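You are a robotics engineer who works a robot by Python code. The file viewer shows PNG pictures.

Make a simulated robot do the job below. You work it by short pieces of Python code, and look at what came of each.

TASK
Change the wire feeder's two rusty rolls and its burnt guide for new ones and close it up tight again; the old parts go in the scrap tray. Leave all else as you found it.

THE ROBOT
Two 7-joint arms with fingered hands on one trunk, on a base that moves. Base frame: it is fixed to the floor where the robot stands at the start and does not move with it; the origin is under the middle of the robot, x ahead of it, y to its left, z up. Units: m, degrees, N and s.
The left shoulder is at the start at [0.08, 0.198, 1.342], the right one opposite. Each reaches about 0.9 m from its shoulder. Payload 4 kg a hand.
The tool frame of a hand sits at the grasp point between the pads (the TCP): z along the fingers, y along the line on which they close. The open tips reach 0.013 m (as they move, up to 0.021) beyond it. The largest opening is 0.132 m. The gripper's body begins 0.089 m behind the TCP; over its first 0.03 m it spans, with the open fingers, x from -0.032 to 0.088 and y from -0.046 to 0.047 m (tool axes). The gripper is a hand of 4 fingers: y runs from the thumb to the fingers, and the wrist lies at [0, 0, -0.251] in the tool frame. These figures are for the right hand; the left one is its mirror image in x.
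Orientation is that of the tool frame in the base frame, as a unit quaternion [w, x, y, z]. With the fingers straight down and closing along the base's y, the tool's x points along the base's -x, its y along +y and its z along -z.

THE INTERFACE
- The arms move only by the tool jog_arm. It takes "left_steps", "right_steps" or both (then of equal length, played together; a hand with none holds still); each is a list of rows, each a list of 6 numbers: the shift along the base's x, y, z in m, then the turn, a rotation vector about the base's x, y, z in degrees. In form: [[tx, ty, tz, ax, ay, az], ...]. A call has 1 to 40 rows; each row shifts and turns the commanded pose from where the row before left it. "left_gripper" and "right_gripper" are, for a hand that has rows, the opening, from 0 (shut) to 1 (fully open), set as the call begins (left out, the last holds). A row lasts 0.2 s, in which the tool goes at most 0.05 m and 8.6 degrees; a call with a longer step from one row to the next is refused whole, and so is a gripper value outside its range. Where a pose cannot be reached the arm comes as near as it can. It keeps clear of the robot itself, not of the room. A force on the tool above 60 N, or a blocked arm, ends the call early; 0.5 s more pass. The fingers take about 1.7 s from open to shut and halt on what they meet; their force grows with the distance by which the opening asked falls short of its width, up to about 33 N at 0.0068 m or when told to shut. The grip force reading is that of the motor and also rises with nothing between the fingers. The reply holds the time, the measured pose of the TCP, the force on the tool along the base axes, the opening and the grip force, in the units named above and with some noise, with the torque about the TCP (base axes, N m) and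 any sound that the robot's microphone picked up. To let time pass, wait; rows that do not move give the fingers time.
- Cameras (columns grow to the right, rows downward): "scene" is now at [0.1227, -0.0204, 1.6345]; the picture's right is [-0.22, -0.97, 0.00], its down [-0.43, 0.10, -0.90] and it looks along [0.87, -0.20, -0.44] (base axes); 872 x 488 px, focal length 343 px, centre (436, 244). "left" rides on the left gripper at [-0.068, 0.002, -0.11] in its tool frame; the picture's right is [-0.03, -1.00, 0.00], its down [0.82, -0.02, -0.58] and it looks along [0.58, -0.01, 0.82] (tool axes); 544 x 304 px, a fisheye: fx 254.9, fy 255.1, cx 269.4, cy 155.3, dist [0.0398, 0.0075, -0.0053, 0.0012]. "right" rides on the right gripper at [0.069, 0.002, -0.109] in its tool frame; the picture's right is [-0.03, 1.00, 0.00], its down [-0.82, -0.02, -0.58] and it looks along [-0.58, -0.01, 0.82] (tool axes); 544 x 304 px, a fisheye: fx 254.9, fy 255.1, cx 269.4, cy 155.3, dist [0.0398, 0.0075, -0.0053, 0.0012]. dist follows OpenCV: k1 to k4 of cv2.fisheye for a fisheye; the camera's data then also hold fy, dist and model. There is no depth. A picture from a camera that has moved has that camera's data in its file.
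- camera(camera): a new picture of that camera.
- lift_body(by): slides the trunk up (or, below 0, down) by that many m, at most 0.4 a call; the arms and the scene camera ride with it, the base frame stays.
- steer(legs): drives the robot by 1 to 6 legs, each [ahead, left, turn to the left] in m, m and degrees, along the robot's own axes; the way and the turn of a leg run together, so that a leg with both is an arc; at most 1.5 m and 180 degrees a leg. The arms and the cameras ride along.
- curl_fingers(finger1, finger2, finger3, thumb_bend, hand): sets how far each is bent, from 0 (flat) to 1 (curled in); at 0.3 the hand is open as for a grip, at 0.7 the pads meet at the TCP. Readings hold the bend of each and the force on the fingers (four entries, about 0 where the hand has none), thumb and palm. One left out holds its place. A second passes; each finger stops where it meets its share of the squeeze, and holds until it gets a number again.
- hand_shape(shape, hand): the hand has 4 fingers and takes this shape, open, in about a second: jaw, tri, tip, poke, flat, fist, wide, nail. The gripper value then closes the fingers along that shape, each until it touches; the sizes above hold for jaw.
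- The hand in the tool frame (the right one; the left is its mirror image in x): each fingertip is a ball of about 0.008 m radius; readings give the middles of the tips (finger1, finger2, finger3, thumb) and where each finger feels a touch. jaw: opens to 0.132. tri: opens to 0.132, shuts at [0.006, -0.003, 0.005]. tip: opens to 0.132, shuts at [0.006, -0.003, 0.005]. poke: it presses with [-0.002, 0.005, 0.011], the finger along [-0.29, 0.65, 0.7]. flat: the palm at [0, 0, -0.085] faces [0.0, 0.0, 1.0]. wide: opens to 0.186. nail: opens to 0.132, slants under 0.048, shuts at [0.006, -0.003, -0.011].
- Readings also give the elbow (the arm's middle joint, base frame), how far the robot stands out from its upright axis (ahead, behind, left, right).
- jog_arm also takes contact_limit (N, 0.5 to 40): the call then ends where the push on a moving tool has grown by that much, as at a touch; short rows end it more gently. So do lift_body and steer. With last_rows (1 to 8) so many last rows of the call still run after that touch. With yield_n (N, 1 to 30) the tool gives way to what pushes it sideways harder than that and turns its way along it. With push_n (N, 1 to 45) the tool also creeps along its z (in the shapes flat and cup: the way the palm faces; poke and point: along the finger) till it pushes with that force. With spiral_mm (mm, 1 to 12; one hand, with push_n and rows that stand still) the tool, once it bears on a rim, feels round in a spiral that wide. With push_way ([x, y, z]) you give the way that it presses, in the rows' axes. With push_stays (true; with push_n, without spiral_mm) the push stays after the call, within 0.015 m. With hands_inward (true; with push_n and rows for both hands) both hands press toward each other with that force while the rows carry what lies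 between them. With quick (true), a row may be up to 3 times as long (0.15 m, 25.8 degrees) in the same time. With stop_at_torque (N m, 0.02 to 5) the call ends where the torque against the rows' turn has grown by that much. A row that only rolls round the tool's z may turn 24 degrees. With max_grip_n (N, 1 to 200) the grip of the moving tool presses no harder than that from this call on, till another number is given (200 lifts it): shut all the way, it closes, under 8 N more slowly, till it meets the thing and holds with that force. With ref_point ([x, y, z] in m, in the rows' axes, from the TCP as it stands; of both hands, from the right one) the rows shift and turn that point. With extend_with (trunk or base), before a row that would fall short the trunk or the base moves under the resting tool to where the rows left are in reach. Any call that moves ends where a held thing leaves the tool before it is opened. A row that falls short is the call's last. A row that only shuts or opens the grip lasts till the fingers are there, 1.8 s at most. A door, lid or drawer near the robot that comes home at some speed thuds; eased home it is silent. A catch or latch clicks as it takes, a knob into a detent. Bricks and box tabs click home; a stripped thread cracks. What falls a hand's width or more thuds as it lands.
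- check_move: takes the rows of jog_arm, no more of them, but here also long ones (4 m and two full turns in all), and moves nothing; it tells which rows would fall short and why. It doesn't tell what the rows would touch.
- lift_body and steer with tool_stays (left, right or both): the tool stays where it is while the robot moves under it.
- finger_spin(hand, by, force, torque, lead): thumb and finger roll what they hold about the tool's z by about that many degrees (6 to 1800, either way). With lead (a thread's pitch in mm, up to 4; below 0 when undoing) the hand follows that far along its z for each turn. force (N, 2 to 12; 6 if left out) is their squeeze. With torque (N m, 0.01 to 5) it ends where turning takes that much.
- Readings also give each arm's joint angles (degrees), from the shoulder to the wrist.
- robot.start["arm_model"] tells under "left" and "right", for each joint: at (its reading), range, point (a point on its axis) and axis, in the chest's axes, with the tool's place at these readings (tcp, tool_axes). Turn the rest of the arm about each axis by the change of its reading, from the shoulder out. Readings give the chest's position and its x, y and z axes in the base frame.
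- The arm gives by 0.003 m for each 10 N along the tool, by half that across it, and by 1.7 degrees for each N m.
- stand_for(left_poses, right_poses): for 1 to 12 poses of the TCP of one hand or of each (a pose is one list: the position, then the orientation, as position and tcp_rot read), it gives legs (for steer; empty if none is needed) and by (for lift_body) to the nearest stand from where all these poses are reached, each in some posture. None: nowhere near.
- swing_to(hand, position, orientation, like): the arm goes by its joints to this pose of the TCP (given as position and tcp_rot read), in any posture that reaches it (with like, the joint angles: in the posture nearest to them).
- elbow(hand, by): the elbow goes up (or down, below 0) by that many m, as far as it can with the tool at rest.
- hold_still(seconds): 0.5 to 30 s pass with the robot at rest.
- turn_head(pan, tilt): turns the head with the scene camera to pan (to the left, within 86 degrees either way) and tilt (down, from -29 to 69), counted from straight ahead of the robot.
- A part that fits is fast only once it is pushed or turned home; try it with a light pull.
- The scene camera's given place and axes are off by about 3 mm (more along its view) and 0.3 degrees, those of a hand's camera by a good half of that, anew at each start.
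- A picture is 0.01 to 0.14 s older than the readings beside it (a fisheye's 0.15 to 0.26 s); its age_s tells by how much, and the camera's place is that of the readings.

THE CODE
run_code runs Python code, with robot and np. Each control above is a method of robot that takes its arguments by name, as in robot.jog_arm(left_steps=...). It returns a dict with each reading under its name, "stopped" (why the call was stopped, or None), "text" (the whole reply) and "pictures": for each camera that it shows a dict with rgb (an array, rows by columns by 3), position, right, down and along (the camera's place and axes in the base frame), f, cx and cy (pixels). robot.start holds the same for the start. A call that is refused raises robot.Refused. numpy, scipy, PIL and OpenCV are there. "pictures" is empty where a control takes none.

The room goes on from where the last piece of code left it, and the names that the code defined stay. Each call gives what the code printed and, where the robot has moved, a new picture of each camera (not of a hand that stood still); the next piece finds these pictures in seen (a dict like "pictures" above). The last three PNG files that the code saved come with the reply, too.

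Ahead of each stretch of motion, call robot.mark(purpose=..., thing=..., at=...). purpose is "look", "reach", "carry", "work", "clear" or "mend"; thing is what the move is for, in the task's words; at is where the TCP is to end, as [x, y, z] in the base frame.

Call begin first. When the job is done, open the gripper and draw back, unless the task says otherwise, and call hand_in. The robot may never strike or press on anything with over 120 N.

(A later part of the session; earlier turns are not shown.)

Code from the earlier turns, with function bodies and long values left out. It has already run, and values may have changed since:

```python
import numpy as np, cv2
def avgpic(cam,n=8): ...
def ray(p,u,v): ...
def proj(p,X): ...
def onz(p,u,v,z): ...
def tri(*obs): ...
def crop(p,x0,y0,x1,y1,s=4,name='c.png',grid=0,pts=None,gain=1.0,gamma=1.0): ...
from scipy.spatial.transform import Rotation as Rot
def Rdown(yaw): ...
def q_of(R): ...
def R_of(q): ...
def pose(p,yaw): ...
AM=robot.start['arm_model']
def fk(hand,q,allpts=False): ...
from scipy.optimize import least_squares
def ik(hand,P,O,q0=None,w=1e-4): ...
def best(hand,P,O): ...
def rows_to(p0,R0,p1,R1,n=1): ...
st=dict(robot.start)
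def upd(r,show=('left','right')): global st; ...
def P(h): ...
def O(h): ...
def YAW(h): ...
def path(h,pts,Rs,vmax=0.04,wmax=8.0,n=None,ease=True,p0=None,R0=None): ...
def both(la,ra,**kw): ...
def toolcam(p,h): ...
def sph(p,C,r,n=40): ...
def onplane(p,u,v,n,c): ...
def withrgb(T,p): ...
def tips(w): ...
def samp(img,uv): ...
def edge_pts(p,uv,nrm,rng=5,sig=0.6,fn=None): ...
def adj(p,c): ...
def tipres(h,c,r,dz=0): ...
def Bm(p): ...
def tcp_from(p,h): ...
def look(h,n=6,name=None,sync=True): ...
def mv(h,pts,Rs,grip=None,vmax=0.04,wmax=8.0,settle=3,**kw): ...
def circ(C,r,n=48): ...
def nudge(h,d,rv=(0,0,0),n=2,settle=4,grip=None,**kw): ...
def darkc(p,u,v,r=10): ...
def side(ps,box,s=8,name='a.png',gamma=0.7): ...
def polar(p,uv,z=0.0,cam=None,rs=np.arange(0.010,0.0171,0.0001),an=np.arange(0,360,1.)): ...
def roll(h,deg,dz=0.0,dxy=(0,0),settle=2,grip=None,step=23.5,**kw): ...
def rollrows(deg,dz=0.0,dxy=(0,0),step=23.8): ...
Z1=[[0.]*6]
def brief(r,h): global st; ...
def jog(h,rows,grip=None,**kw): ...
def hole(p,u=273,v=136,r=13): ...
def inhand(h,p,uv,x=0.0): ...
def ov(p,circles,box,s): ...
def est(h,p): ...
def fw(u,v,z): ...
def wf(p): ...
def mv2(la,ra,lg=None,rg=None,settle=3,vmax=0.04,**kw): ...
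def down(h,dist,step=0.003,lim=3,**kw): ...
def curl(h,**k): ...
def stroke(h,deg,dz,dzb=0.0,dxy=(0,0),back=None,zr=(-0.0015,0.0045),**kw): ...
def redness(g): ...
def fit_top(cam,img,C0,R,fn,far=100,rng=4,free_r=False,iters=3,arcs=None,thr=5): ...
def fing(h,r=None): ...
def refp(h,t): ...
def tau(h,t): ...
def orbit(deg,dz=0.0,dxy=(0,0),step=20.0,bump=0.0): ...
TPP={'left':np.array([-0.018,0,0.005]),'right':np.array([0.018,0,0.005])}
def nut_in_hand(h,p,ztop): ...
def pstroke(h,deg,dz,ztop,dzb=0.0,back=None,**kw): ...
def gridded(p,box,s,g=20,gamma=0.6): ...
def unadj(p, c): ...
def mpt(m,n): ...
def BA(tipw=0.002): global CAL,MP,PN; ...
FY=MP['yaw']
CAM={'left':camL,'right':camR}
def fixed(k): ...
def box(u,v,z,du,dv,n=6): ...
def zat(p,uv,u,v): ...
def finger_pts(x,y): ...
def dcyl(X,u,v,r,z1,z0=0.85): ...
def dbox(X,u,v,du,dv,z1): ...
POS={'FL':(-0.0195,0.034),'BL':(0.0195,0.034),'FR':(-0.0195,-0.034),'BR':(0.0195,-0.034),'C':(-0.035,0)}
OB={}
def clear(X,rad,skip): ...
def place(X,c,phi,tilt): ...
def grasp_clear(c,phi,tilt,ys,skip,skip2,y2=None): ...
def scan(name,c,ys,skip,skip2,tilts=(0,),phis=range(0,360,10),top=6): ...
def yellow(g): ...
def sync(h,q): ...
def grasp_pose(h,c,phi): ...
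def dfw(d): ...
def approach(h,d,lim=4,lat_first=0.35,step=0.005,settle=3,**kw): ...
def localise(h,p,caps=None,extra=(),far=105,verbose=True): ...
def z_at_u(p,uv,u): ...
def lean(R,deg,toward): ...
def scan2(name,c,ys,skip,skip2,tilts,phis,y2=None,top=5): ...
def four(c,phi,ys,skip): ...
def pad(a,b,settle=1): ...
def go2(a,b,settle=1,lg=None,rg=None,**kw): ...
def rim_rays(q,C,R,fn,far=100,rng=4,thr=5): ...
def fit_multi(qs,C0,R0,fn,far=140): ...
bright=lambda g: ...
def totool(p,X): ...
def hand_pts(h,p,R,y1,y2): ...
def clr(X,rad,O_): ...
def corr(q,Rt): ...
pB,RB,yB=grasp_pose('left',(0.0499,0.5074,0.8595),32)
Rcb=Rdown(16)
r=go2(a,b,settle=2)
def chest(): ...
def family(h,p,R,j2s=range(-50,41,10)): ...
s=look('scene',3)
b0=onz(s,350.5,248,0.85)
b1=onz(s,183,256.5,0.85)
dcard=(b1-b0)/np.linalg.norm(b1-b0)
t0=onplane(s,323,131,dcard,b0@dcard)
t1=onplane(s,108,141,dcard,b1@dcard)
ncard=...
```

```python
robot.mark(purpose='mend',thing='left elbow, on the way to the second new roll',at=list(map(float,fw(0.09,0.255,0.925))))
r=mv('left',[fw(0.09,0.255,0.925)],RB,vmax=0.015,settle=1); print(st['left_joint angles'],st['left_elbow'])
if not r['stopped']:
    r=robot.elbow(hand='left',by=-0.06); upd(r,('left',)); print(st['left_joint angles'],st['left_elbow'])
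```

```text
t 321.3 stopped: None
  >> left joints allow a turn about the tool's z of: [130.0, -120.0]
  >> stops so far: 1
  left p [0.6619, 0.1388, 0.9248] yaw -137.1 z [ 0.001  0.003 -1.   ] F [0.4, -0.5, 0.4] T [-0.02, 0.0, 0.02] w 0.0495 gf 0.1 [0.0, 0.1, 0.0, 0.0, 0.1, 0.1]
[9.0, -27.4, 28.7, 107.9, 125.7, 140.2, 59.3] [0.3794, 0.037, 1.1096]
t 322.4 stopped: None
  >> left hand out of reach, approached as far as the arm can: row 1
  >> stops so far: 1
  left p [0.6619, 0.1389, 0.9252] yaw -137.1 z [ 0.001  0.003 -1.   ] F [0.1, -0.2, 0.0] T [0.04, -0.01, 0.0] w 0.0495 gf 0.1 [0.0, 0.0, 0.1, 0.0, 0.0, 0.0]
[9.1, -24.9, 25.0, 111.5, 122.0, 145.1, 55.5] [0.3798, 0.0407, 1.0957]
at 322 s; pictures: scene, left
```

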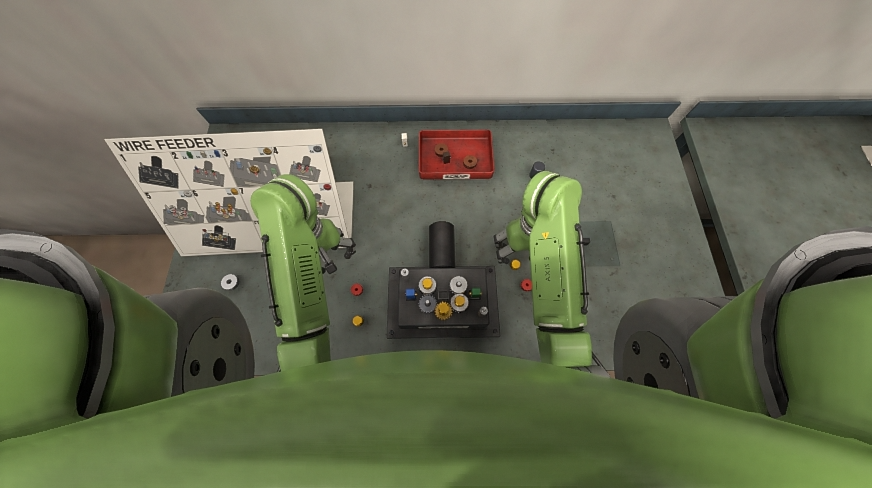

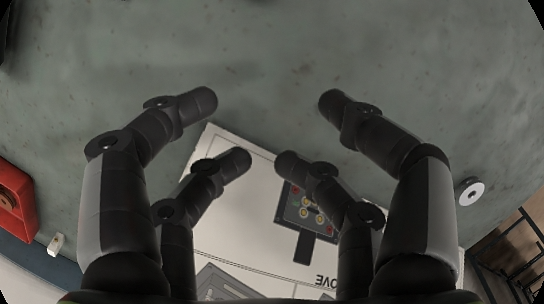

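```python
robot.mark(purpose='reach',thing='second new roll',at=list(map(float,pB)))
def elb(h):
    q=st[h+'_joint angles']; pts=fk(h,q,True)[2]; print('   q',q,'link end',np.round(pts[2],3),'elbow',np.round(pts[3],3),'chest z',st['chest position'][2])
r=mv('left',[fw(0.09,0.33,0.915)],RB,vmax=0.014,settle=0); elb('left')
```

```text
t 324.5 stopped: None
  >> left joints allow a turn about the tool's z of: [220.0, -130.0]
  >> stops so far: 1
  left p [0.6451, 0.2118, 0.9141] yaw -137.2 z [ 0.  0. -1.] F [-0.9, 0.2, -0.2] T [-0.02, -0.03, -0.01] w 0.0495 gf 0.0 [0.0, 0.0, 0.0, 0.0, 0.0, 0.1]
   q [24.6, -22.0, 25.4, 106.5, 124.7, 141.9, 42.5] link end [ 0.021  0.171 -0.156] elbow [ 0.063  0.19  -0.321] chest z 1.419
at 324 s; pictures: scene, left
```

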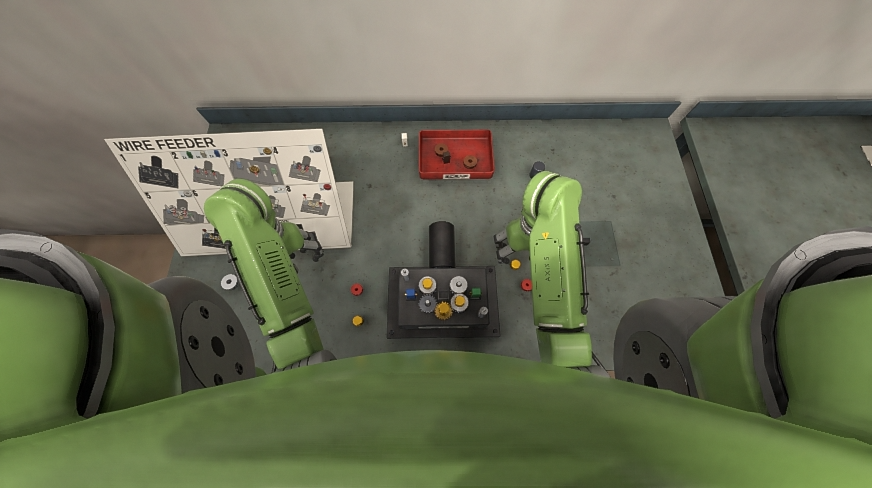

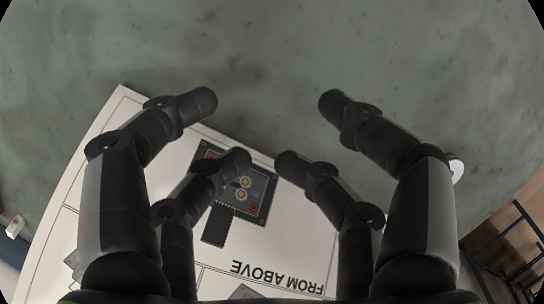

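```python
r=mv('left',[fw(0.085,0.43,0.908),pB+[0,0,0.04]],RB,vmax=0.018,settle=0); elb('left')
if not r['stopped']:
    r=curl('left',finger2=0.3,finger3=0.3)
    p=look('left',4,'L42',sync=False); L42=p; crop(p,100,0,440,240,3,'a.png',grid=50)
```

```text
t 327.6 stopped: None
  >> left joints allow a turn about the tool's z of: [200.0, -150.0]
  >> stops so far: 1
  left p [0.5882, 0.3926, 0.904] yaw -137.1 z [ 0.001 -0.002 -1.   ] F [0.5, 0.0, -0.5] T [-0.01, 0.0, -0.01] w 0.0495 gf 0.1 [0.1, 0.0, 0.1, 0.0, 0.0, 0.1]
   q [52.7, -4.2, 24.1, 85.3, 131.0, 133.2, 20.7] link end [ 0.07   0.188 -0.167] elbow [ 0.126  0.26  -0.313] chest z 1.4246
t 328.9 p [0.5878, 0.3953, 0.9043] F [0.23, 0.09, 0.03] T [-0.04, -0.01, 0.0] w 0.0495 gf 0.2 j7 20.8 ['stops so far: 1']
    [[-0.0187, 0.0333, 0.0047], [0.0175, 0.0619, 0.0082], [0.0187, -0.0567, 0.0083], [-0.0181, -0.0315, 0.0041]] [0.55, 0.37, 0.4, 0.56] [0.1, 0.0, 0.0, 0.0, 0.0, 0.0] []
left tcp by camera [0.5889 0.3934 0.9031] minus reading (mm) [ 1.0707 -1.8589 -1.1812] z [ 0.0003  0.0001 -1.    ]
at 329 s; pictures: scene, left, a.png
```

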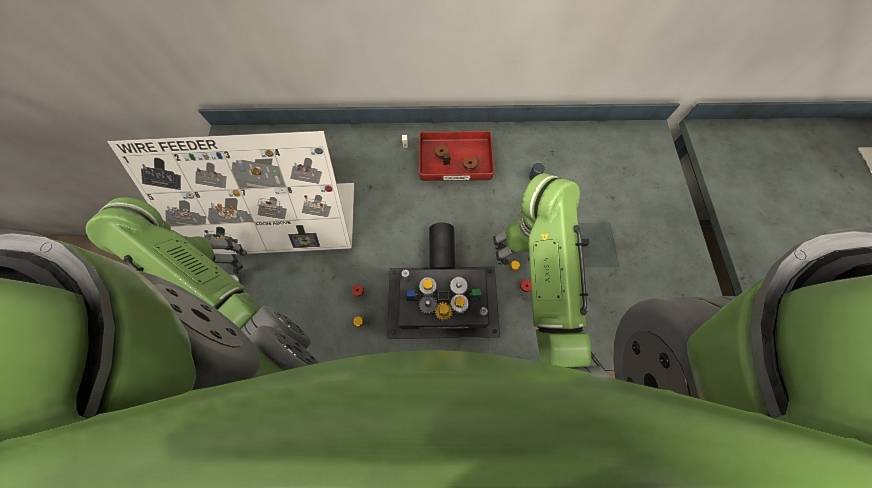

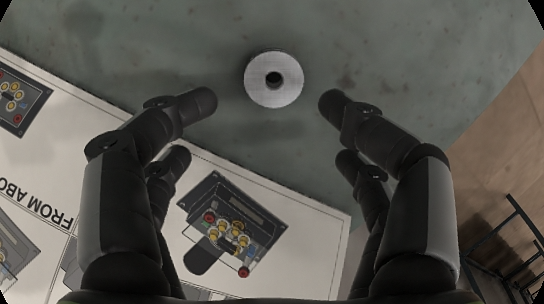

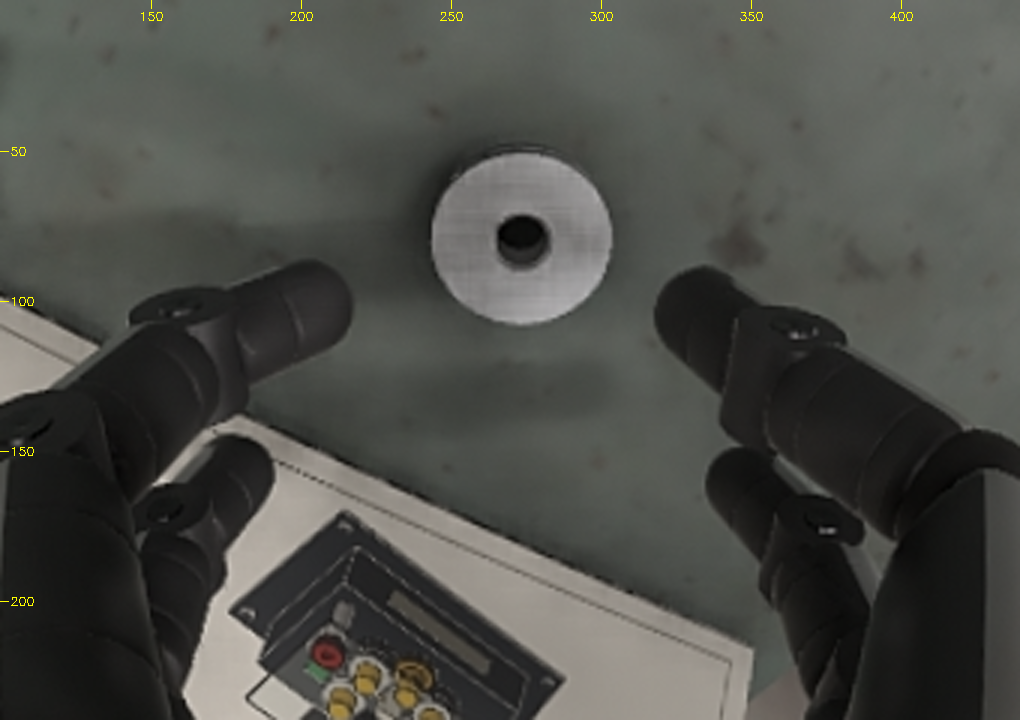

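```python
p=L42
C,R_,sd,n=fit_top(p,p['rgb'],onz(p,273.5,79,0.862),0.0185,bright,far=178,free_r=True); print(wf(C),R_,sd,n)
CB=C.copy(); sync('left',p)
RB2=Rdown(FY+180+3); tg=np.r_[CB[:2],0.8605]-RB2.apply([-0.018,0.0015,0.005]); print(wf(tg))
X,rad=hand_pts('left',tg,RB2,(0.033,-0.033),(0.074,-0.074)); print(abs(np.array([(fw(*x)-b0)@ncard for x in X])).min()-0.009)
r=mv('left',[tg+[0,0,0.012]],RB2,vmax=0.012,settle=2); elb('left')
p=look('left',4,'L43',sync=False); L43=p; crop(p,100,0,440,240,3,'a.png',grid=50)
C,R_,sd,n=fit_top(p,p['rgb'],CB,0.0185,bright,far=178,rng=7); print(totool(p,C),R_,sd,n); fing('left',r)
```

```text
[0.0507 0.5105 0.862 ] 0.018328388965162652 0.14403311441726316 179
[0.0686 0.513  0.8655]
0.030616496763627994
t 330.9 stopped: None
  >> left joints allow a turn about the tool's z of: [170.0, -170.0]
  >> stops so far: 1
  left p [0.5919, 0.3876, 0.8788] yaw -165.9 z [-0.002 -0.002 -1.   ] F [-0.1, 0.2, 0.3] T [-0.01, -0.01, 0.02] w 0.0498 gf 0.1 [0.0, 0.0, 0.1, 0.1, 0.0, 0.0]
   q [51.8, -4.5, 23.1, 82.0, 135.6, 125.6, -2.3] link end [ 0.07   0.187 -0.167] elbow [ 0.124  0.256 -0.315] chest z 1.4246
left tcp by camera [0.591  0.3888 0.8772] minus reading (mm) [-0.9045  1.1622 -1.553 ] z [-0.0034 -0.0017 -1.    ]
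[-0.018   0.0009  0.0171] 0.0185 0.18139556693454864 179
    [[-0.0187, 0.0333, 0.0047], [0.018, 0.0737, 0.0051], [0.0182, -0.0738, 0.0063], [-0.0194, -0.0312, 0.0069]] [0.0, 0.0, 0.1, 0.1, 0.0, 0.0] []
at 331 s; pictures: scene, left, a.png
```

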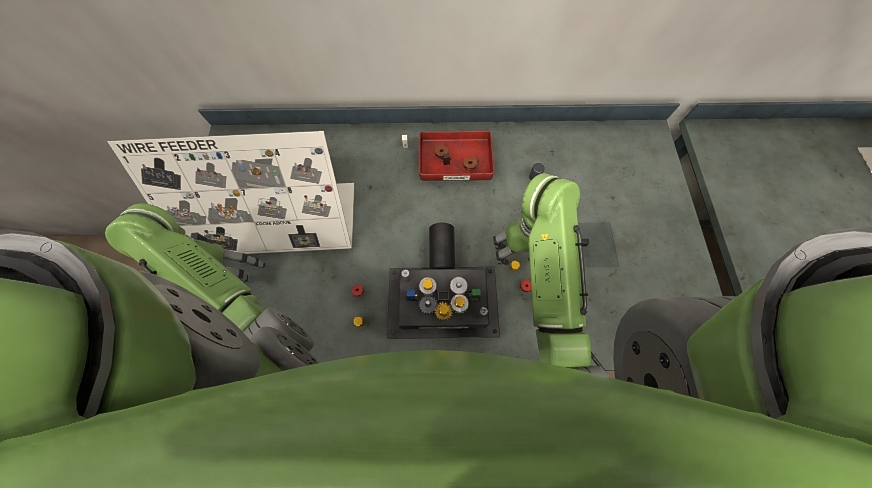

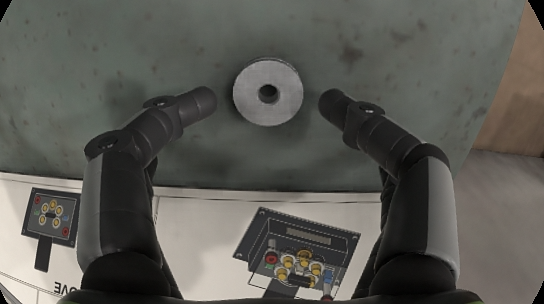

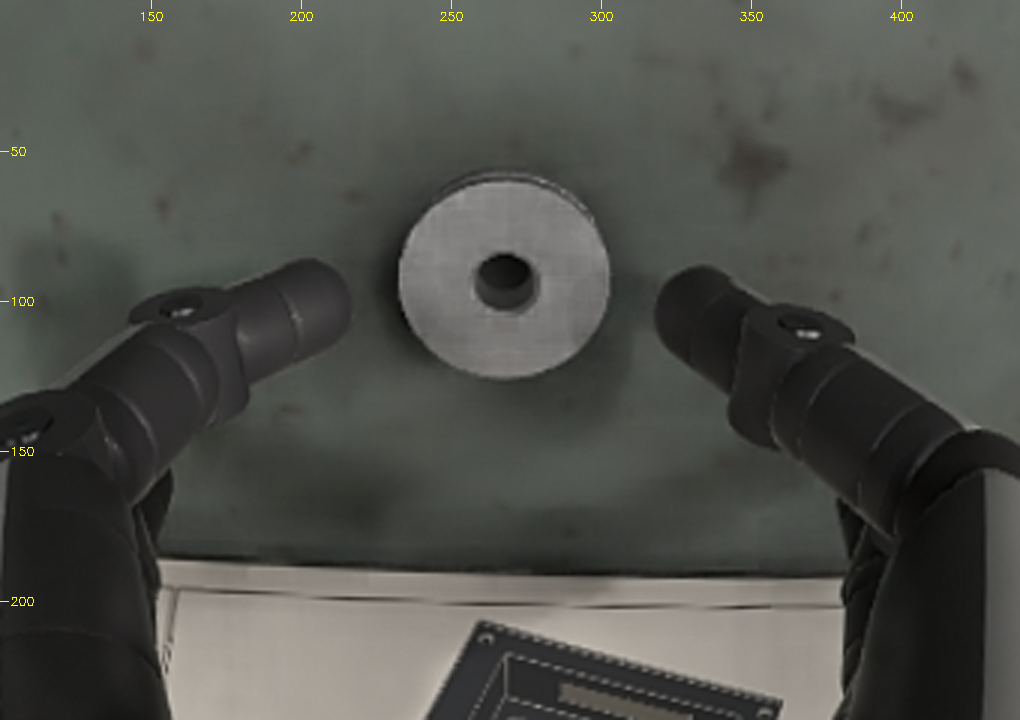

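```python
r=jog('left',[[0,0,-0.004,0,0,0]]*2+[[0,0,-0.002,0,0,0]]*5,contact_limit=2.5); fing('left',r)
p=look('left',4,'L44',sync=False); L44=p
C,R_,sd,n=fit_top(p,p['rgb'],CB,0.0185,bright,far=178,rng=7); T_=totool(p,C); print(T_,R_,sd,n)
if abs(T_[0]+0.0185)<0.002 and abs(T_[1]-0.001)<0.002 and T_[2]<0.0055:
    r=curl('left',finger1=0.615,thumb_bend=0.61)
    p=look('left',4,'L45',sync=False); L45=p
    C,R_,sd,n=fit_top(p,p['rgb'],CB,0.0185,bright,far=178,rng=7); print(totool(p,C),R_,sd,n)
crop(p,150,0,390,240,4,'a.png',grid=50)
```

```text
t 332.8 p [0.59, 0.3886, 0.8644] F [0.8, 0.1, 1.6] T [-0.02, 0.01, 0.03] w 0.045 gf 0.6 j7 -0.4 ['stops so far: 1', "stopped in row 7 (left hand): the force on the tool changed by as much as was asked; the commanded pose now lies on the row's line, as far along as the tool got"]
    [[-0.0178, 0.0329, 0.0056], [0.018, 0.0737, 0.0051], [0.0182, -0.0738, 0.0063], [-0.0176, -0.0266, 0.0036]] [1.3, 0.0, 0.1, 0.1, 0.0, 0.0] ['left_touch: [[-0.0174, 0.0333, 0.0153], -, -, -]']
left tcp by camera [0.591  0.3891 0.8652] minus reading (mm) [0.9549 0.5229 0.7998] z [-0.0039 -0.0025 -1.    ]
[-0.0174  0.001   0.0029] 0.0185 0.15765106878928728 179
t 334.0 p [0.5897, 0.3887, 0.8645] F [0.38, 0.4, 0.98] T [-0.05, -0.01, -0.02] w 0.0334 gf 4.2 j7 -0.5 ['stops so far: 1']
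    [[-0.0182, 0.0298, 0.0059], [0.018, 0.0737, 0.0051], [0.0182, -0.0738, 0.0063], [-0.0183, -0.0195, 0.0032]] [0.57, 0.3, 0.29, 0.61] [5.6, 0.0, 0.0, 0.0, 4.0, 0.0] ['left_touch: [[-0.018, 0.0235, 0.0072], -, -, [-0.0181, -0.0131, 0.0048]]']
left tcp by camera [0.5908 0.3893 0.8652] minus reading (mm) [1.0675 0.5757 0.6995] z [-0.0037 -0.003  -1.    ]
[-0.0176  0.0048  0.002 ] 0.0185 0.4442634400090762 172
at 334 s; pictures: scene, left, a.png
```

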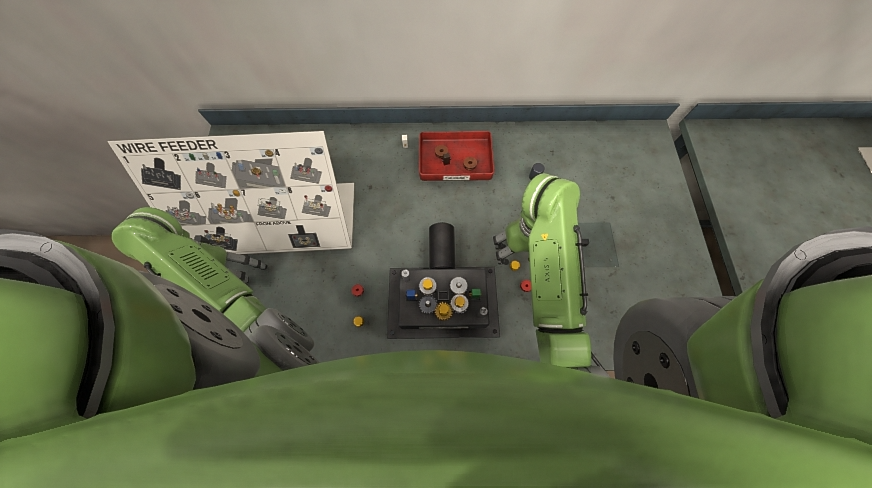

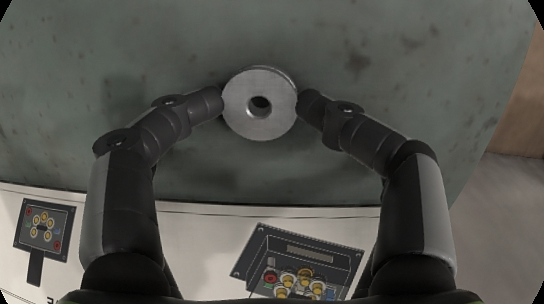

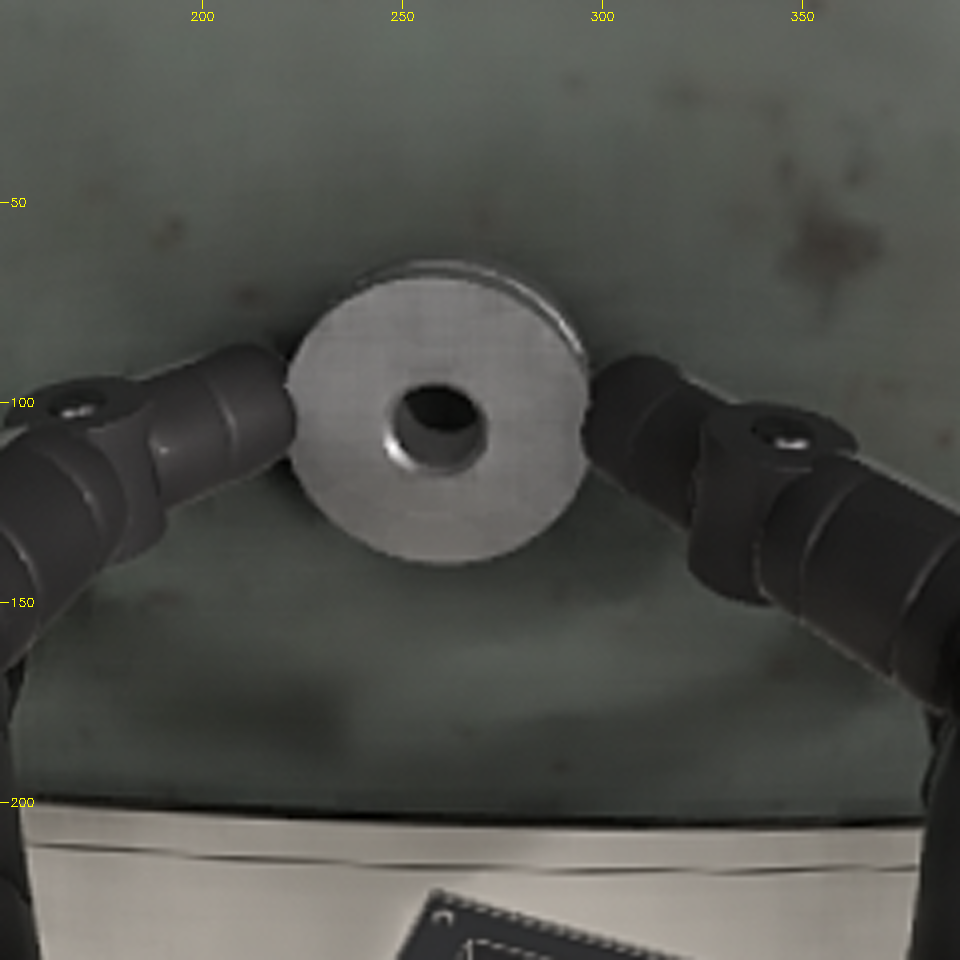

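```python
p=look('right',4,'R76',sync=False); R76=p
C,R_,sd,n=fit_top(p,p['rgb'],onz(p,270,78.5,0.866),0.011,yellow,far=105,free_r=True); print(wf(C),R_,sd,n)
Cc=C.copy(); tg=np.r_[Cc[:2],0.8605]-Rcb.apply([0.018,-0.0005,0.005]); d=tg-p['tcp']; print(d)
robot.mark(purpose='reach',thing='cap of the back right roll',at=list(map(float,tg)))
r=approach('right',d,lim=2.5,settle=2,grip=0.25); fing('right',r); fing('left',r); print(st['left_bend'])
p=look('right',4,'R77',sync=False); R77=p; crop(p,150,0,390,240,4,'b.png',grid=50)
C,R_,sd,n=fit_top(p,p['rgb'],Cc,0.011,yellow,far=105,free_r=True,rng=6); print(totool(p,C),R_,sd,n)
p=look('left',4,'L46',sync=False); L46=p; crop(p,150,0,390,240,4,'a.png',grid=50)
```

```text
right tcp by camera [ 0.7556 -0.2816  0.9087] minus reading (mm) [0.5036 0.5891 1.2082] z [-0.0034 -0.0032 -1.    ]
[ 0.0861 -0.1788  0.866 ] 0.011664647130785251 0.2808260918734665 106
[ 0.0012  0.     -0.0432]
t 337.1 p [0.7564, -0.2822, 0.8677] F [0.04, -0.06, -0.13] T [0.0, 0.01, -0.01] w 0.0338 gf 0.1 j7 44.7 ['stops so far: 1']
    [[0.018, 0.0238, 0.0054], [-0.0179, 0.0252, 0.0045], [-0.0177, -0.025, 0.0048], [0.0184, -0.0236, 0.0054]] [0.0, 0.0, 0.0, 0.1, 0.1, 0.0] []
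    [[-0.0182, 0.0298, 0.0059], [0.018, 0.0737, 0.0051], [0.0182, -0.0738, 0.0063], [-0.0171, -0.0193, 0.0034]] [5.1, 0.1, 0.0, 0.0, 3.6, 0.0] ['left_touch: [[-0.0181, 0.0237, 0.0079], -, -, [-0.0167, -0.0142, 0.0041]]']
[0.57, 0.3, 0.29, 0.61]
right tcp by camera [ 0.7561 -0.2831  0.8682] minus reading (mm) [-0.2962 -0.8777  0.474 ] z [-0.0023 -0.0036 -1.    ]
[ 0.018  -0.0009  0.0022] 0.011896124899033668 0.1893623308043277 106
left tcp by camera [0.5908 0.3889 0.8652] minus reading (mm) [0.9576 0.4478 0.789 ] z [-0.0038 -0.0034 -1.    ]
at 337 s; pictures: scene, right, b.png, a.png
```

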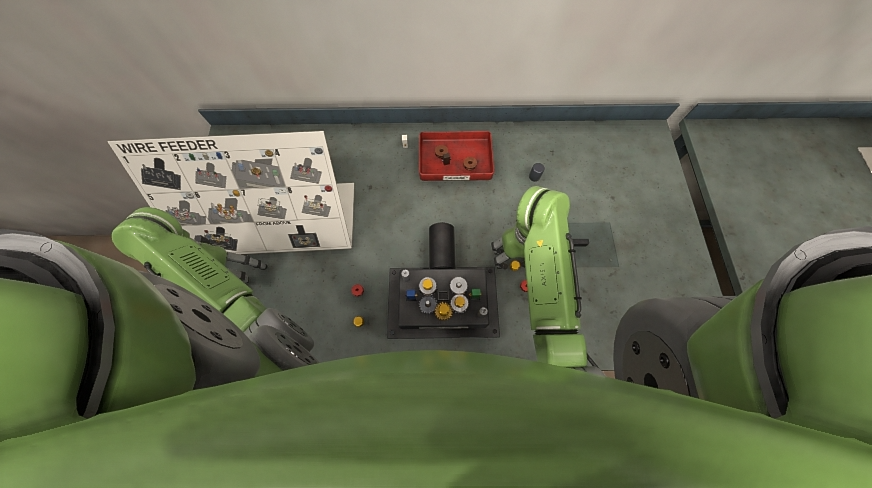

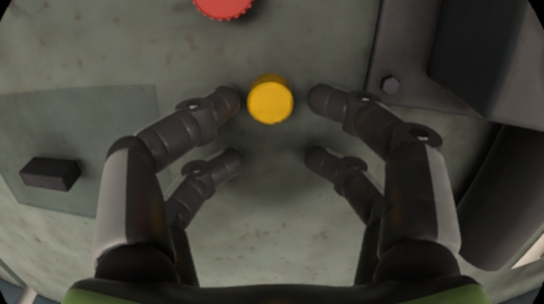

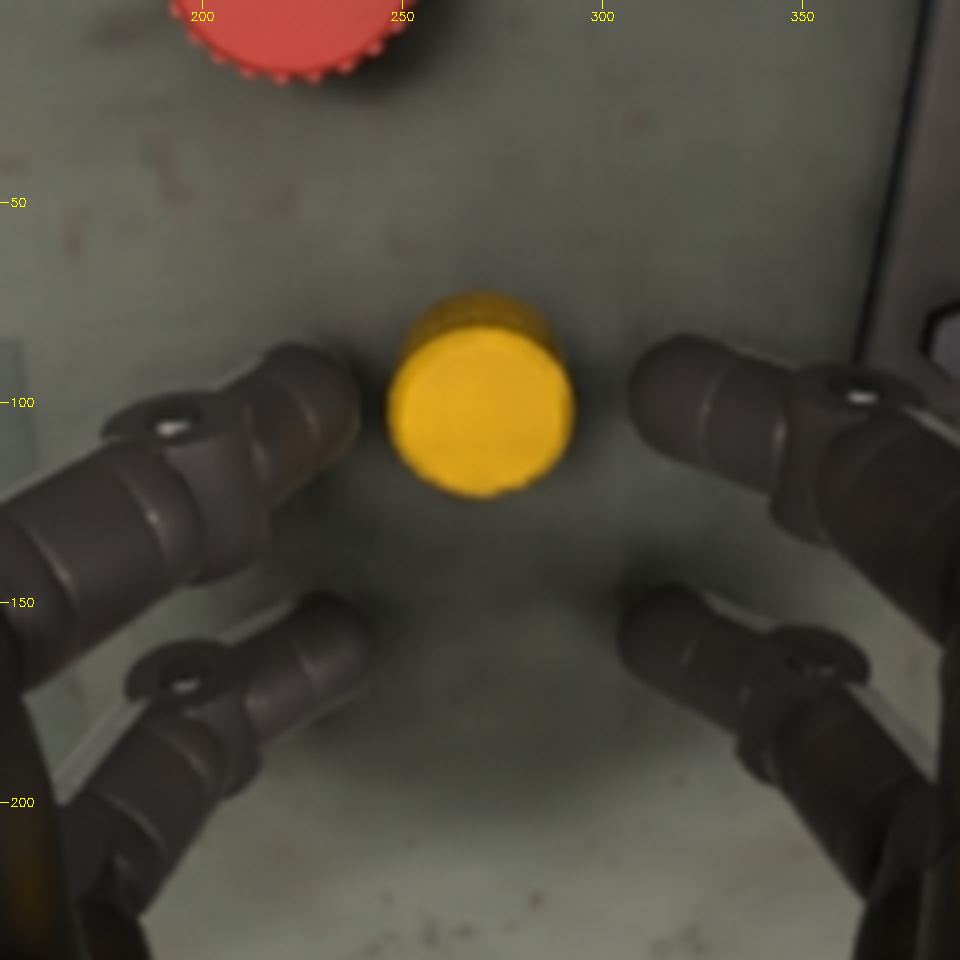

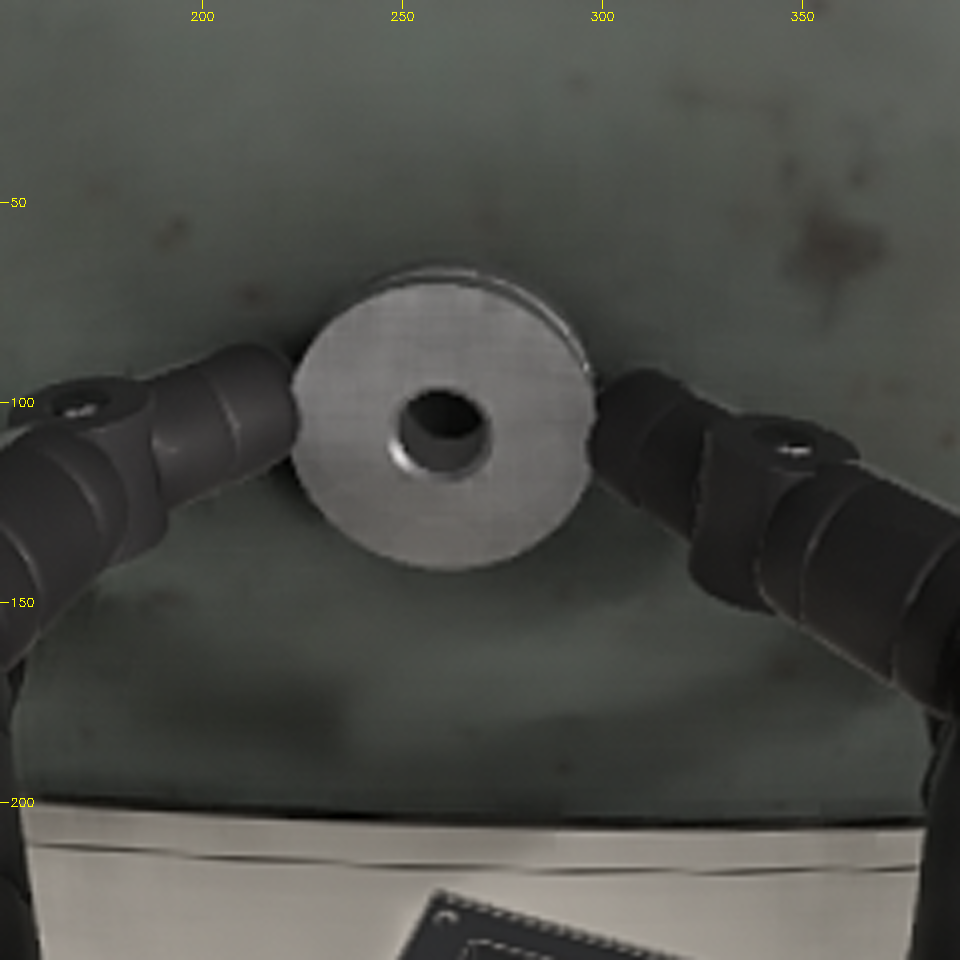

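```python
d=R77['R'].apply([0,-0.0006,0.002])
r=robot.jog_arm(right_steps=[list(map(float,np.r_[d,0,0,0]))]+Z1*6,right_gripper=0.0,left_steps=[[0,0,0.001,0,0,0]]+Z1*6,max_grip_n=28); brief(r,'left'); brief(r,'right'); fing('left',r); fing('right',r); print(st['left_bend'])
r=curl('left',finger1=0.63,thumb_bend=0.615)
p=look('left',4,'L47',sync=False); L47=p; crop(p,150,0,390,240,4,'a.png',grid=50)
p=look('right',4,'R78',sync=False); R78=p; crop(p,150,0,390,240,4,'b.png',grid=50); fing('right',r)
```

```text
t 338.1 p [0.5895, 0.3903, 0.8657] F [1.1, -0.32, 2.12] T [0.01, 0.03, 0.0] w 0.0333 gf 4.2 j7 -0.6 ['stops so far: 1', 'stopped in row 3 (left hand): the held thing left the tool; the commanded pose is now the measured one']
t 338.1 p [0.7576, -0.2816, 0.8644] F [0.28, -0.47, -0.01] T [0.0, 0.03, 0.01] w 0.0191 gf 0.0 j7 44.9 ['stops so far: 1', 'stopped in row 3 (left hand): the held thing left the tool; the commanded pose is now the measured one']
    [[-0.0187, 0.0265, 0.0058], [0.018, 0.0737, 0.0051], [0.0182, -0.0738, 0.0063], [-0.0168, -0.0211, 0.003]] [4.5, 0.0, 0.0, 0.1, 4.1, 0.0] ['left_touch: [[-0.0176, 0.0211, 0.0055], -, -, [-0.0161, -0.0154, 0.0029]]']
    [[0.0187, 0.0186, 0.0047], [-0.0182, 0.0152, 0.0053], [-0.0182, -0.0151, 0.0054], [0.018, -0.0172, 0.0059]] [0.0, 0.0, 0.1, 0.1, 0.1, 0.0] []
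[0.58, 0.3, 0.29, 0.59]
t 339.4 p [0.5895, 0.3899, 0.866] F [0.08, -0.28, 0.46] T [-0.01, -0.03, 0.02] w 0.033 gf 5.8 j7 -0.7 ['stops so far: 1']
    [[-0.0183, 0.0228, 0.0076], [0.018, 0.0737, 0.0051], [0.0182, -0.0738, 0.0063], [-0.0178, -0.0255, 0.0055]] [0.6, 0.3, 0.29, 0.6] [5.6, 0.1, 0.1, 0.0, 5.8, 0.0] ['left_touch: [[-0.0178, 0.017, 0.0055], -, -, [-0.0178, -0.0192, 0.0057]]']
left tcp by camera [0.591  0.3889 0.8651] minus reading (mm) [ 1.4523 -0.9935 -0.9045] z [-0.0039 -0.0027 -1.    ]
right tcp by camera [ 0.7559 -0.2834  0.8633] minus reading (mm) [-1.8395 -1.5416 -0.998 ] z [-0.0048 -0.0042 -1.    ]
    [[0.0181, 0.0166, 0.0034], [-0.0171, 0.0049, 0.0039], [-0.0177, -0.0052, 0.0036], [0.0182, -0.0148, 0.0042]] [25.1, 0.0, 0.1, 0.0, 25.1, 0.0] ['right_touch: [[0.0185, 0.011, 0.0043], -, -, [0.0188, -0.011, 0.0039]]']
at 339 s; pictures: scene, right, a.png, b.png
```

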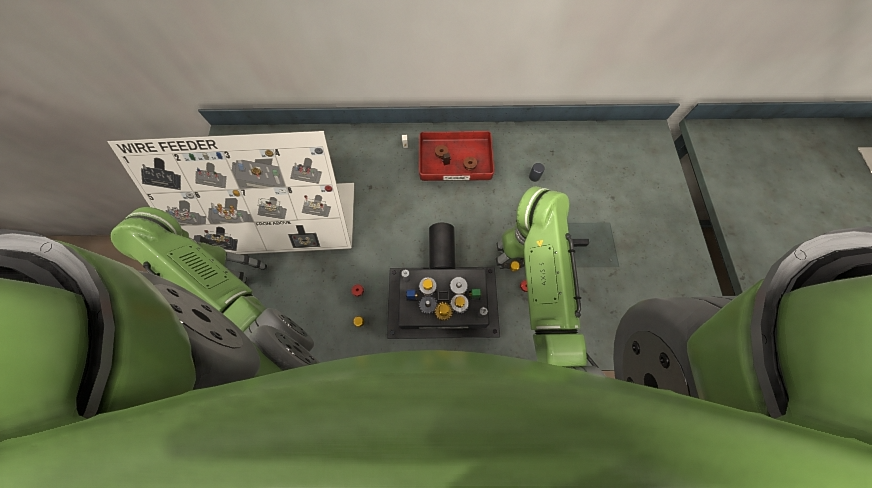

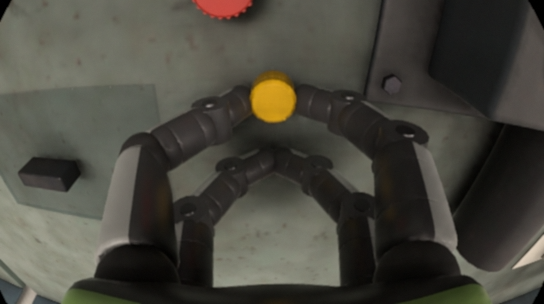

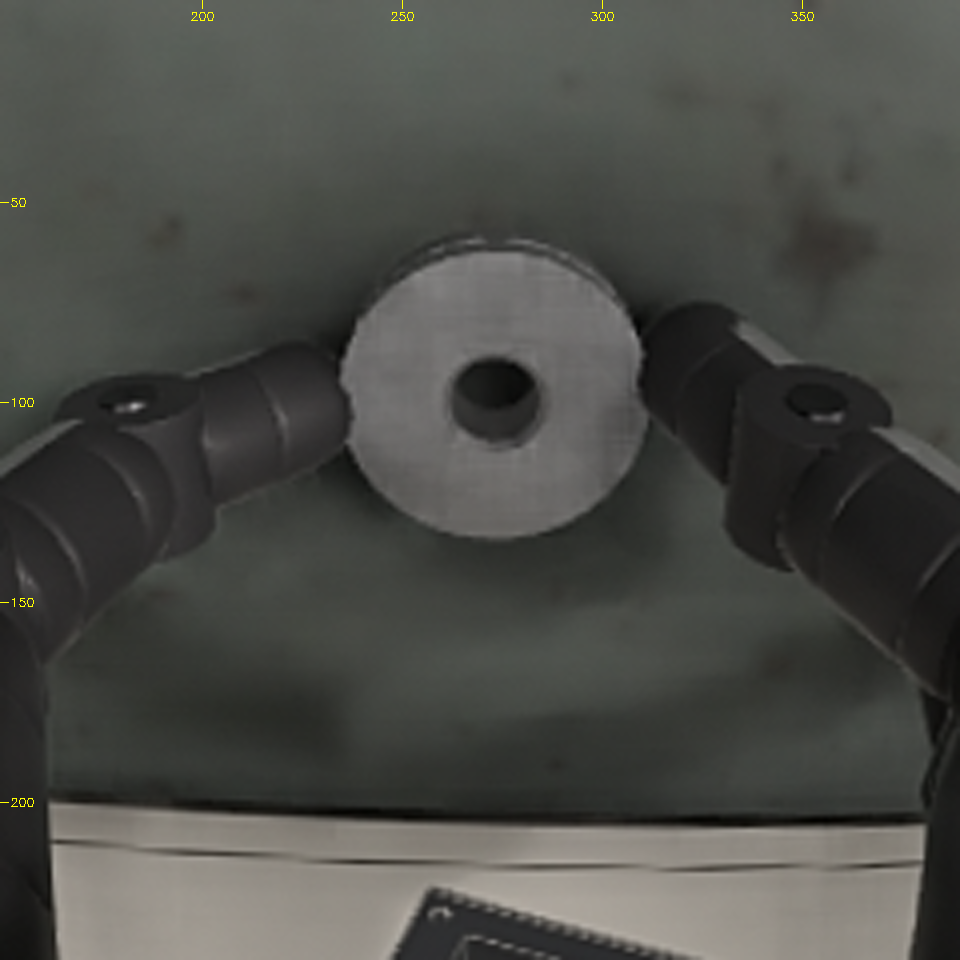

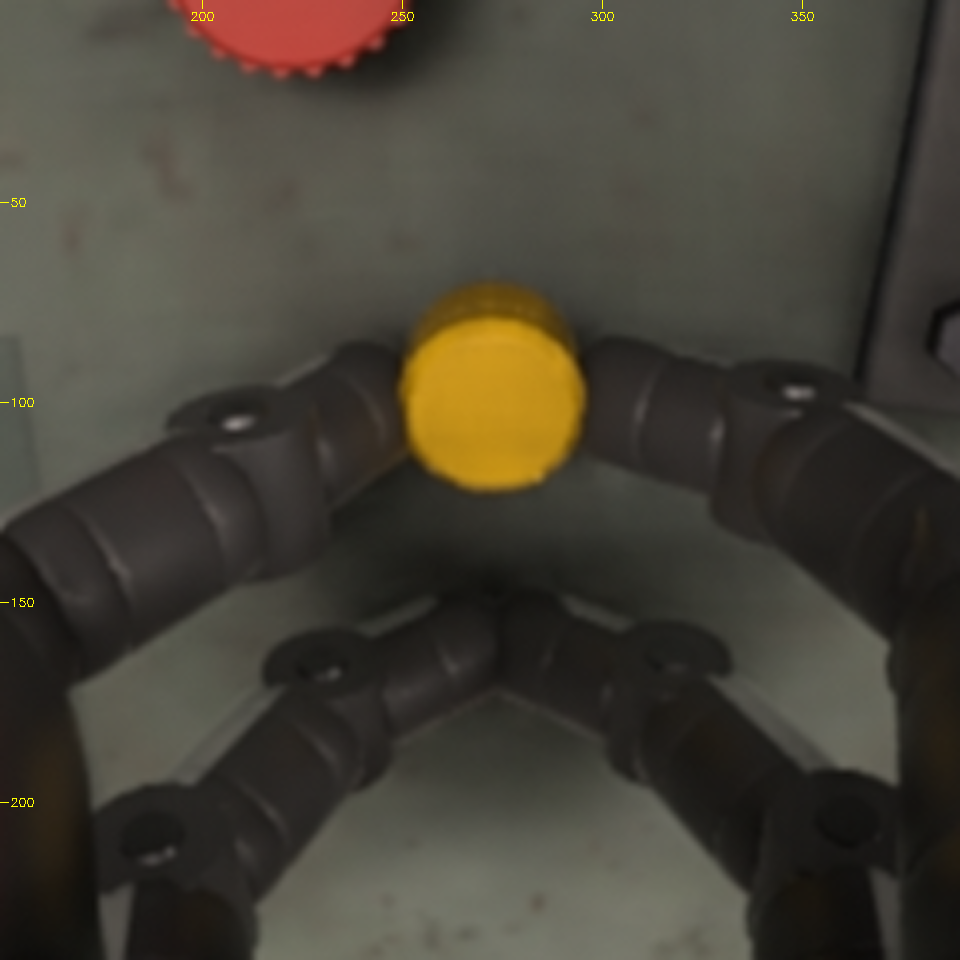

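```python
def gc(c,phi,y1s,y2s,tilt=0):
    R=Rdown(FY+180+phi); R=lean(R,tilt,phi) if tilt else R
    p=fw(*c)-R.apply(TPP['left']); O1={k:v for k,v in OB.items() if k not in ('capFL','guide','tubeguide','rollFL','pinFL','gearFL')}
    return min(clr(*hand_pts('left',p,R,(a,-a),(b,-b)),O1) for a in y1s for b in y2s)
for z in (0.930,0.935,0.940,0.944,0.948):
    for nm,y2s in (('shut',(0.005,)),('follow',(0.005,0.015,0.022,0.029))):
        res=sorted([(round(c[0]*1000,1),c[1],phi) for phi in range(0,360,4) for c in [gc((*POS['FL'],z),phi,(0.023,0.029),y2s)]],reverse=True)
        print(z,nm,res[:5])
```

```text
0.93 shut [(-1.7, 'capC', 188), (-2.0, 'capC', 184), (-4.0, 'tubeblue', 128), (-4.3, 'capC', 192), (-4.3, 'capC', 180)]
0.93 follow [(-2.0, 'capC', 184), (-3.9, 'capC', 188), (-4.0, 'tubeblue', 128), (-4.3, 'capC', 180), (-5.9, 'rollBL', 124)]
0.935 shut [(-0.7, 'capC', 188), (-2.0, 'capC', 184), (-2.9, 'capC', 192), (-3.6, 'rollBL', 304), (-3.6, 'rollBL', 124)]
0.935 follow [(-2.0, 'capC', 184), (-3.6, 'rollBL', 124), (-3.8, 'blue', 128), (-3.9, 'capC', 188), (-4.3, 'capC', 180)]
0.94 shut [(0.3, 'capC', 188), (-0.2, 'capC', 192), (-0.3, 'capBL', 300), (-0.3, 'capBL', 120), (-0.6, 'blue', 304)]
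0.94 follow [(-1.9, 'capC', 184), (-2.6, 'blue', 128), (-2.9, 'blue', 124), (-3.9, 'capC', 188), (-4.3, 'capC', 180)]
0.944 shut [(2.1, 'capC', 192), (0.3, 'capC', 188), (0.1, 'capC', 196), (-0.1, 'capBL', 300), (-0.1, 'capBL', 120)]
0.944 follow [(-1.7, 'blue', 124), (-1.9, 'capC', 184), (-2.5, 'capC', 128), (-3.9, 'capC', 188), (-4.1, 'capC', 180)]
0.948 shut [(2.7, 'capC', 196), (2.5, 'capC', 192), (0.8, 'capC', 200), (0.5, 'capC', 188), (0.3, 'capBL', 300)]
0.948 follow [(-0.1, 'capC', 124), (-1.5, 'capC', 184), (-2.0, 'capC', 128), (-2.8, 'blue', 120), (-3.5, 'capC', 180)]
at 339 s; pictures: none, as the robot has not moved
```

```python
for i in range(3):
    r=robot.hold_still(seconds=0.5); brief(r,'left'); fing('left',r); print(st['left_bend'])
```

```text
t 339.9 p [0.5893, 0.3904, 0.8666] F [-0.19, 0.16, 1.14] T [-0.04, 0.03, -0.05] w 0.0322 gf 8.9 j7 -0.8 ['stops so far: 1']
    [[-0.0182, 0.027, 0.0081], [0.018, 0.0737, 0.0051], [0.0182, -0.0738, 0.0063], [-0.0143, -0.0197, 0.002]] [9.3, 0.0, 0.0, 0.0, 9.5, 0.0] ['left_touch: [[-0.0184, 0.0221, 0.0066], -, -, [-0.0147, -0.0155, 0.0029]]']
[0.58, 0.3, 0.29, 0.6]
t 340.5 p [0.5893, 0.3902, 0.8666] F [0.01, 0.89, 2.17] T [-0.04, 0.03, 0.01] w 0.0322 gf 9.9 j7 -0.8 ['stops so far: 1']
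    [[-0.0182, 0.027, 0.0081], [0.018, 0.0737, 0.0051], [0.0182, -0.0738, 0.0063], [-0.0143, -0.0197, 0.002]] [9.4, 0.0, 0.0, 0.1, 9.6, 0.0] ['left_touch: [[-0.018, 0.0217, 0.008], -, -, [-0.0149, -0.0152, 0.0035]]']
[0.58, 0.3, 0.29, 0.6]
t 341.0 p [0.5893, 0.3901, 0.8666] F [0.29, 0.95, 2.27] T [-0.04, 0.01, -0.01] w 0.0322 gf 9.3 j7 -0.8 ['stops so far: 1']
    [[-0.0182, 0.027, 0.0081], [0.018, 0.0737, 0.0051], [0.0182, -0.0738, 0.0063], [-0.0143, -0.0197, 0.002]] [9.7, 0.0, 0.0, 0.1, 9.6, 0.0] ['left_touch: [[-0.0187, 0.022, 0.0074], -, -, [-0.015, -0.0152, 0.0029]]']
[0.58, 0.3, 0.29, 0.6]
at 341 s; pictures: scene
```

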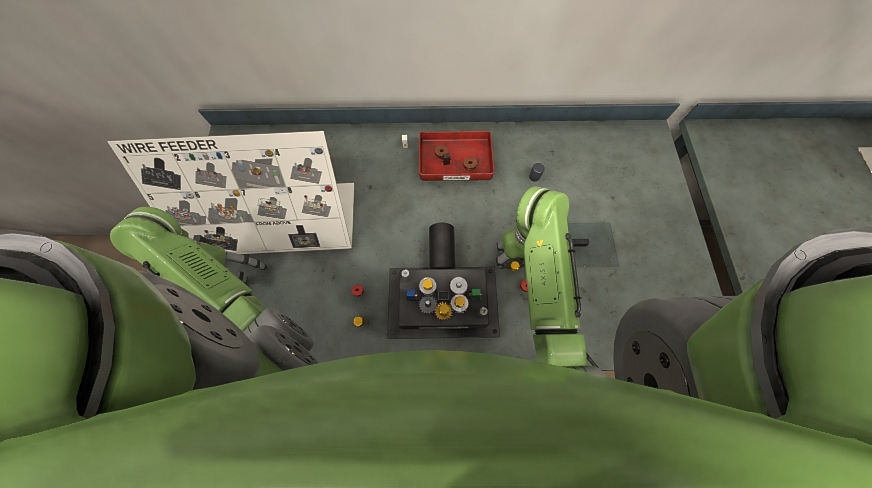

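```python
p=look('left',6,'L48',sync=False); L48=p
side([L44,L47,L48],(215,50,320,150),4,'a.png')
def fit_disc(p,C0,n0,R=0.0185,fn=bright,skip=None,rngs=(7,3,2),hole_r=None):
    """full pose of a disc's top rim, in the tool frame"""
    cam=dict(CAM[p['hand']] if 'hand' in p else CAM['left']); cam['rgb']=p['rgb']
    x=np.r_[C0,n0]
    def basis(x):
        n=np.array([x[3],x[4],1.]); n/=np.linalg.norm(n); a=np.cross([0,1,0],n); a/=np.linalg.norm(a); return n,a,np.cross(n,a)
    an=np.radians(np.array([t for t in np.arange(0,360,2.) if skip is None or not skip(t)]))
    for rng in rngs:
        n,a,b=basis(x); D=np.outer(np.cos(an),a)+np.outer(np.sin(an),b)
        uv=proj(cam,x[:3]+R*D); nn=proj(cam,x[:3]+(R+1e-4)*D)-uv; nn/=np.linalg.norm(nn,axis=1)[:,None]
        e,s=edge_pts(cam,uv,nn,rng,fn=lambda g:-fn(g)); m=s>4
        rays=np.array([ray(cam,*t)[1] for t in e[m]]); o=cam['position']
        def res(x):
            n,a,b=basis(x); X=o+rays*(((x[:3]-o)@n)/(rays@n))[:,None]; return (np.linalg.norm(X-x[:3],axis=1)-R)/0.0002
        s_=least_squares(res,x,loss='cauchy',x_scale=[.001]*3+[.03]*2); x=s_.x
    return x,np.median(abs(s_.fun))*0.2,basis(x)[0]
skp=lambda t: abs((t%180)-90)<15
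for q in (L44,L47,L48): print(fit_disc(q,[-0.017,0.002,0.003],[0,0],skip=skp))
```

```text
left tcp by camera [0.5891 0.3898 0.8658] minus reading (mm) [-0.2031 -0.3282 -0.8187] z [-0.0053 -0.0039 -1.    ]
(array([-0.0176,  0.001 ,  0.0024, -0.0149,  0.0034]), 0.08922822414859921, array([-0.0149,  0.0034,  0.9999]))
(array([-0.0202, -0.0017,  0.004 ,  0.0056, -0.0067]), 0.08605283777889106, array([ 0.0056, -0.0067,  1.    ]))
(array([-0.0156,  0.0043,  0.0022,  0.0606, -0.1672]), 0.08096454424470073, array([ 0.0597, -0.1646,  0.9846]))
at 341 s; pictures: a.png
```

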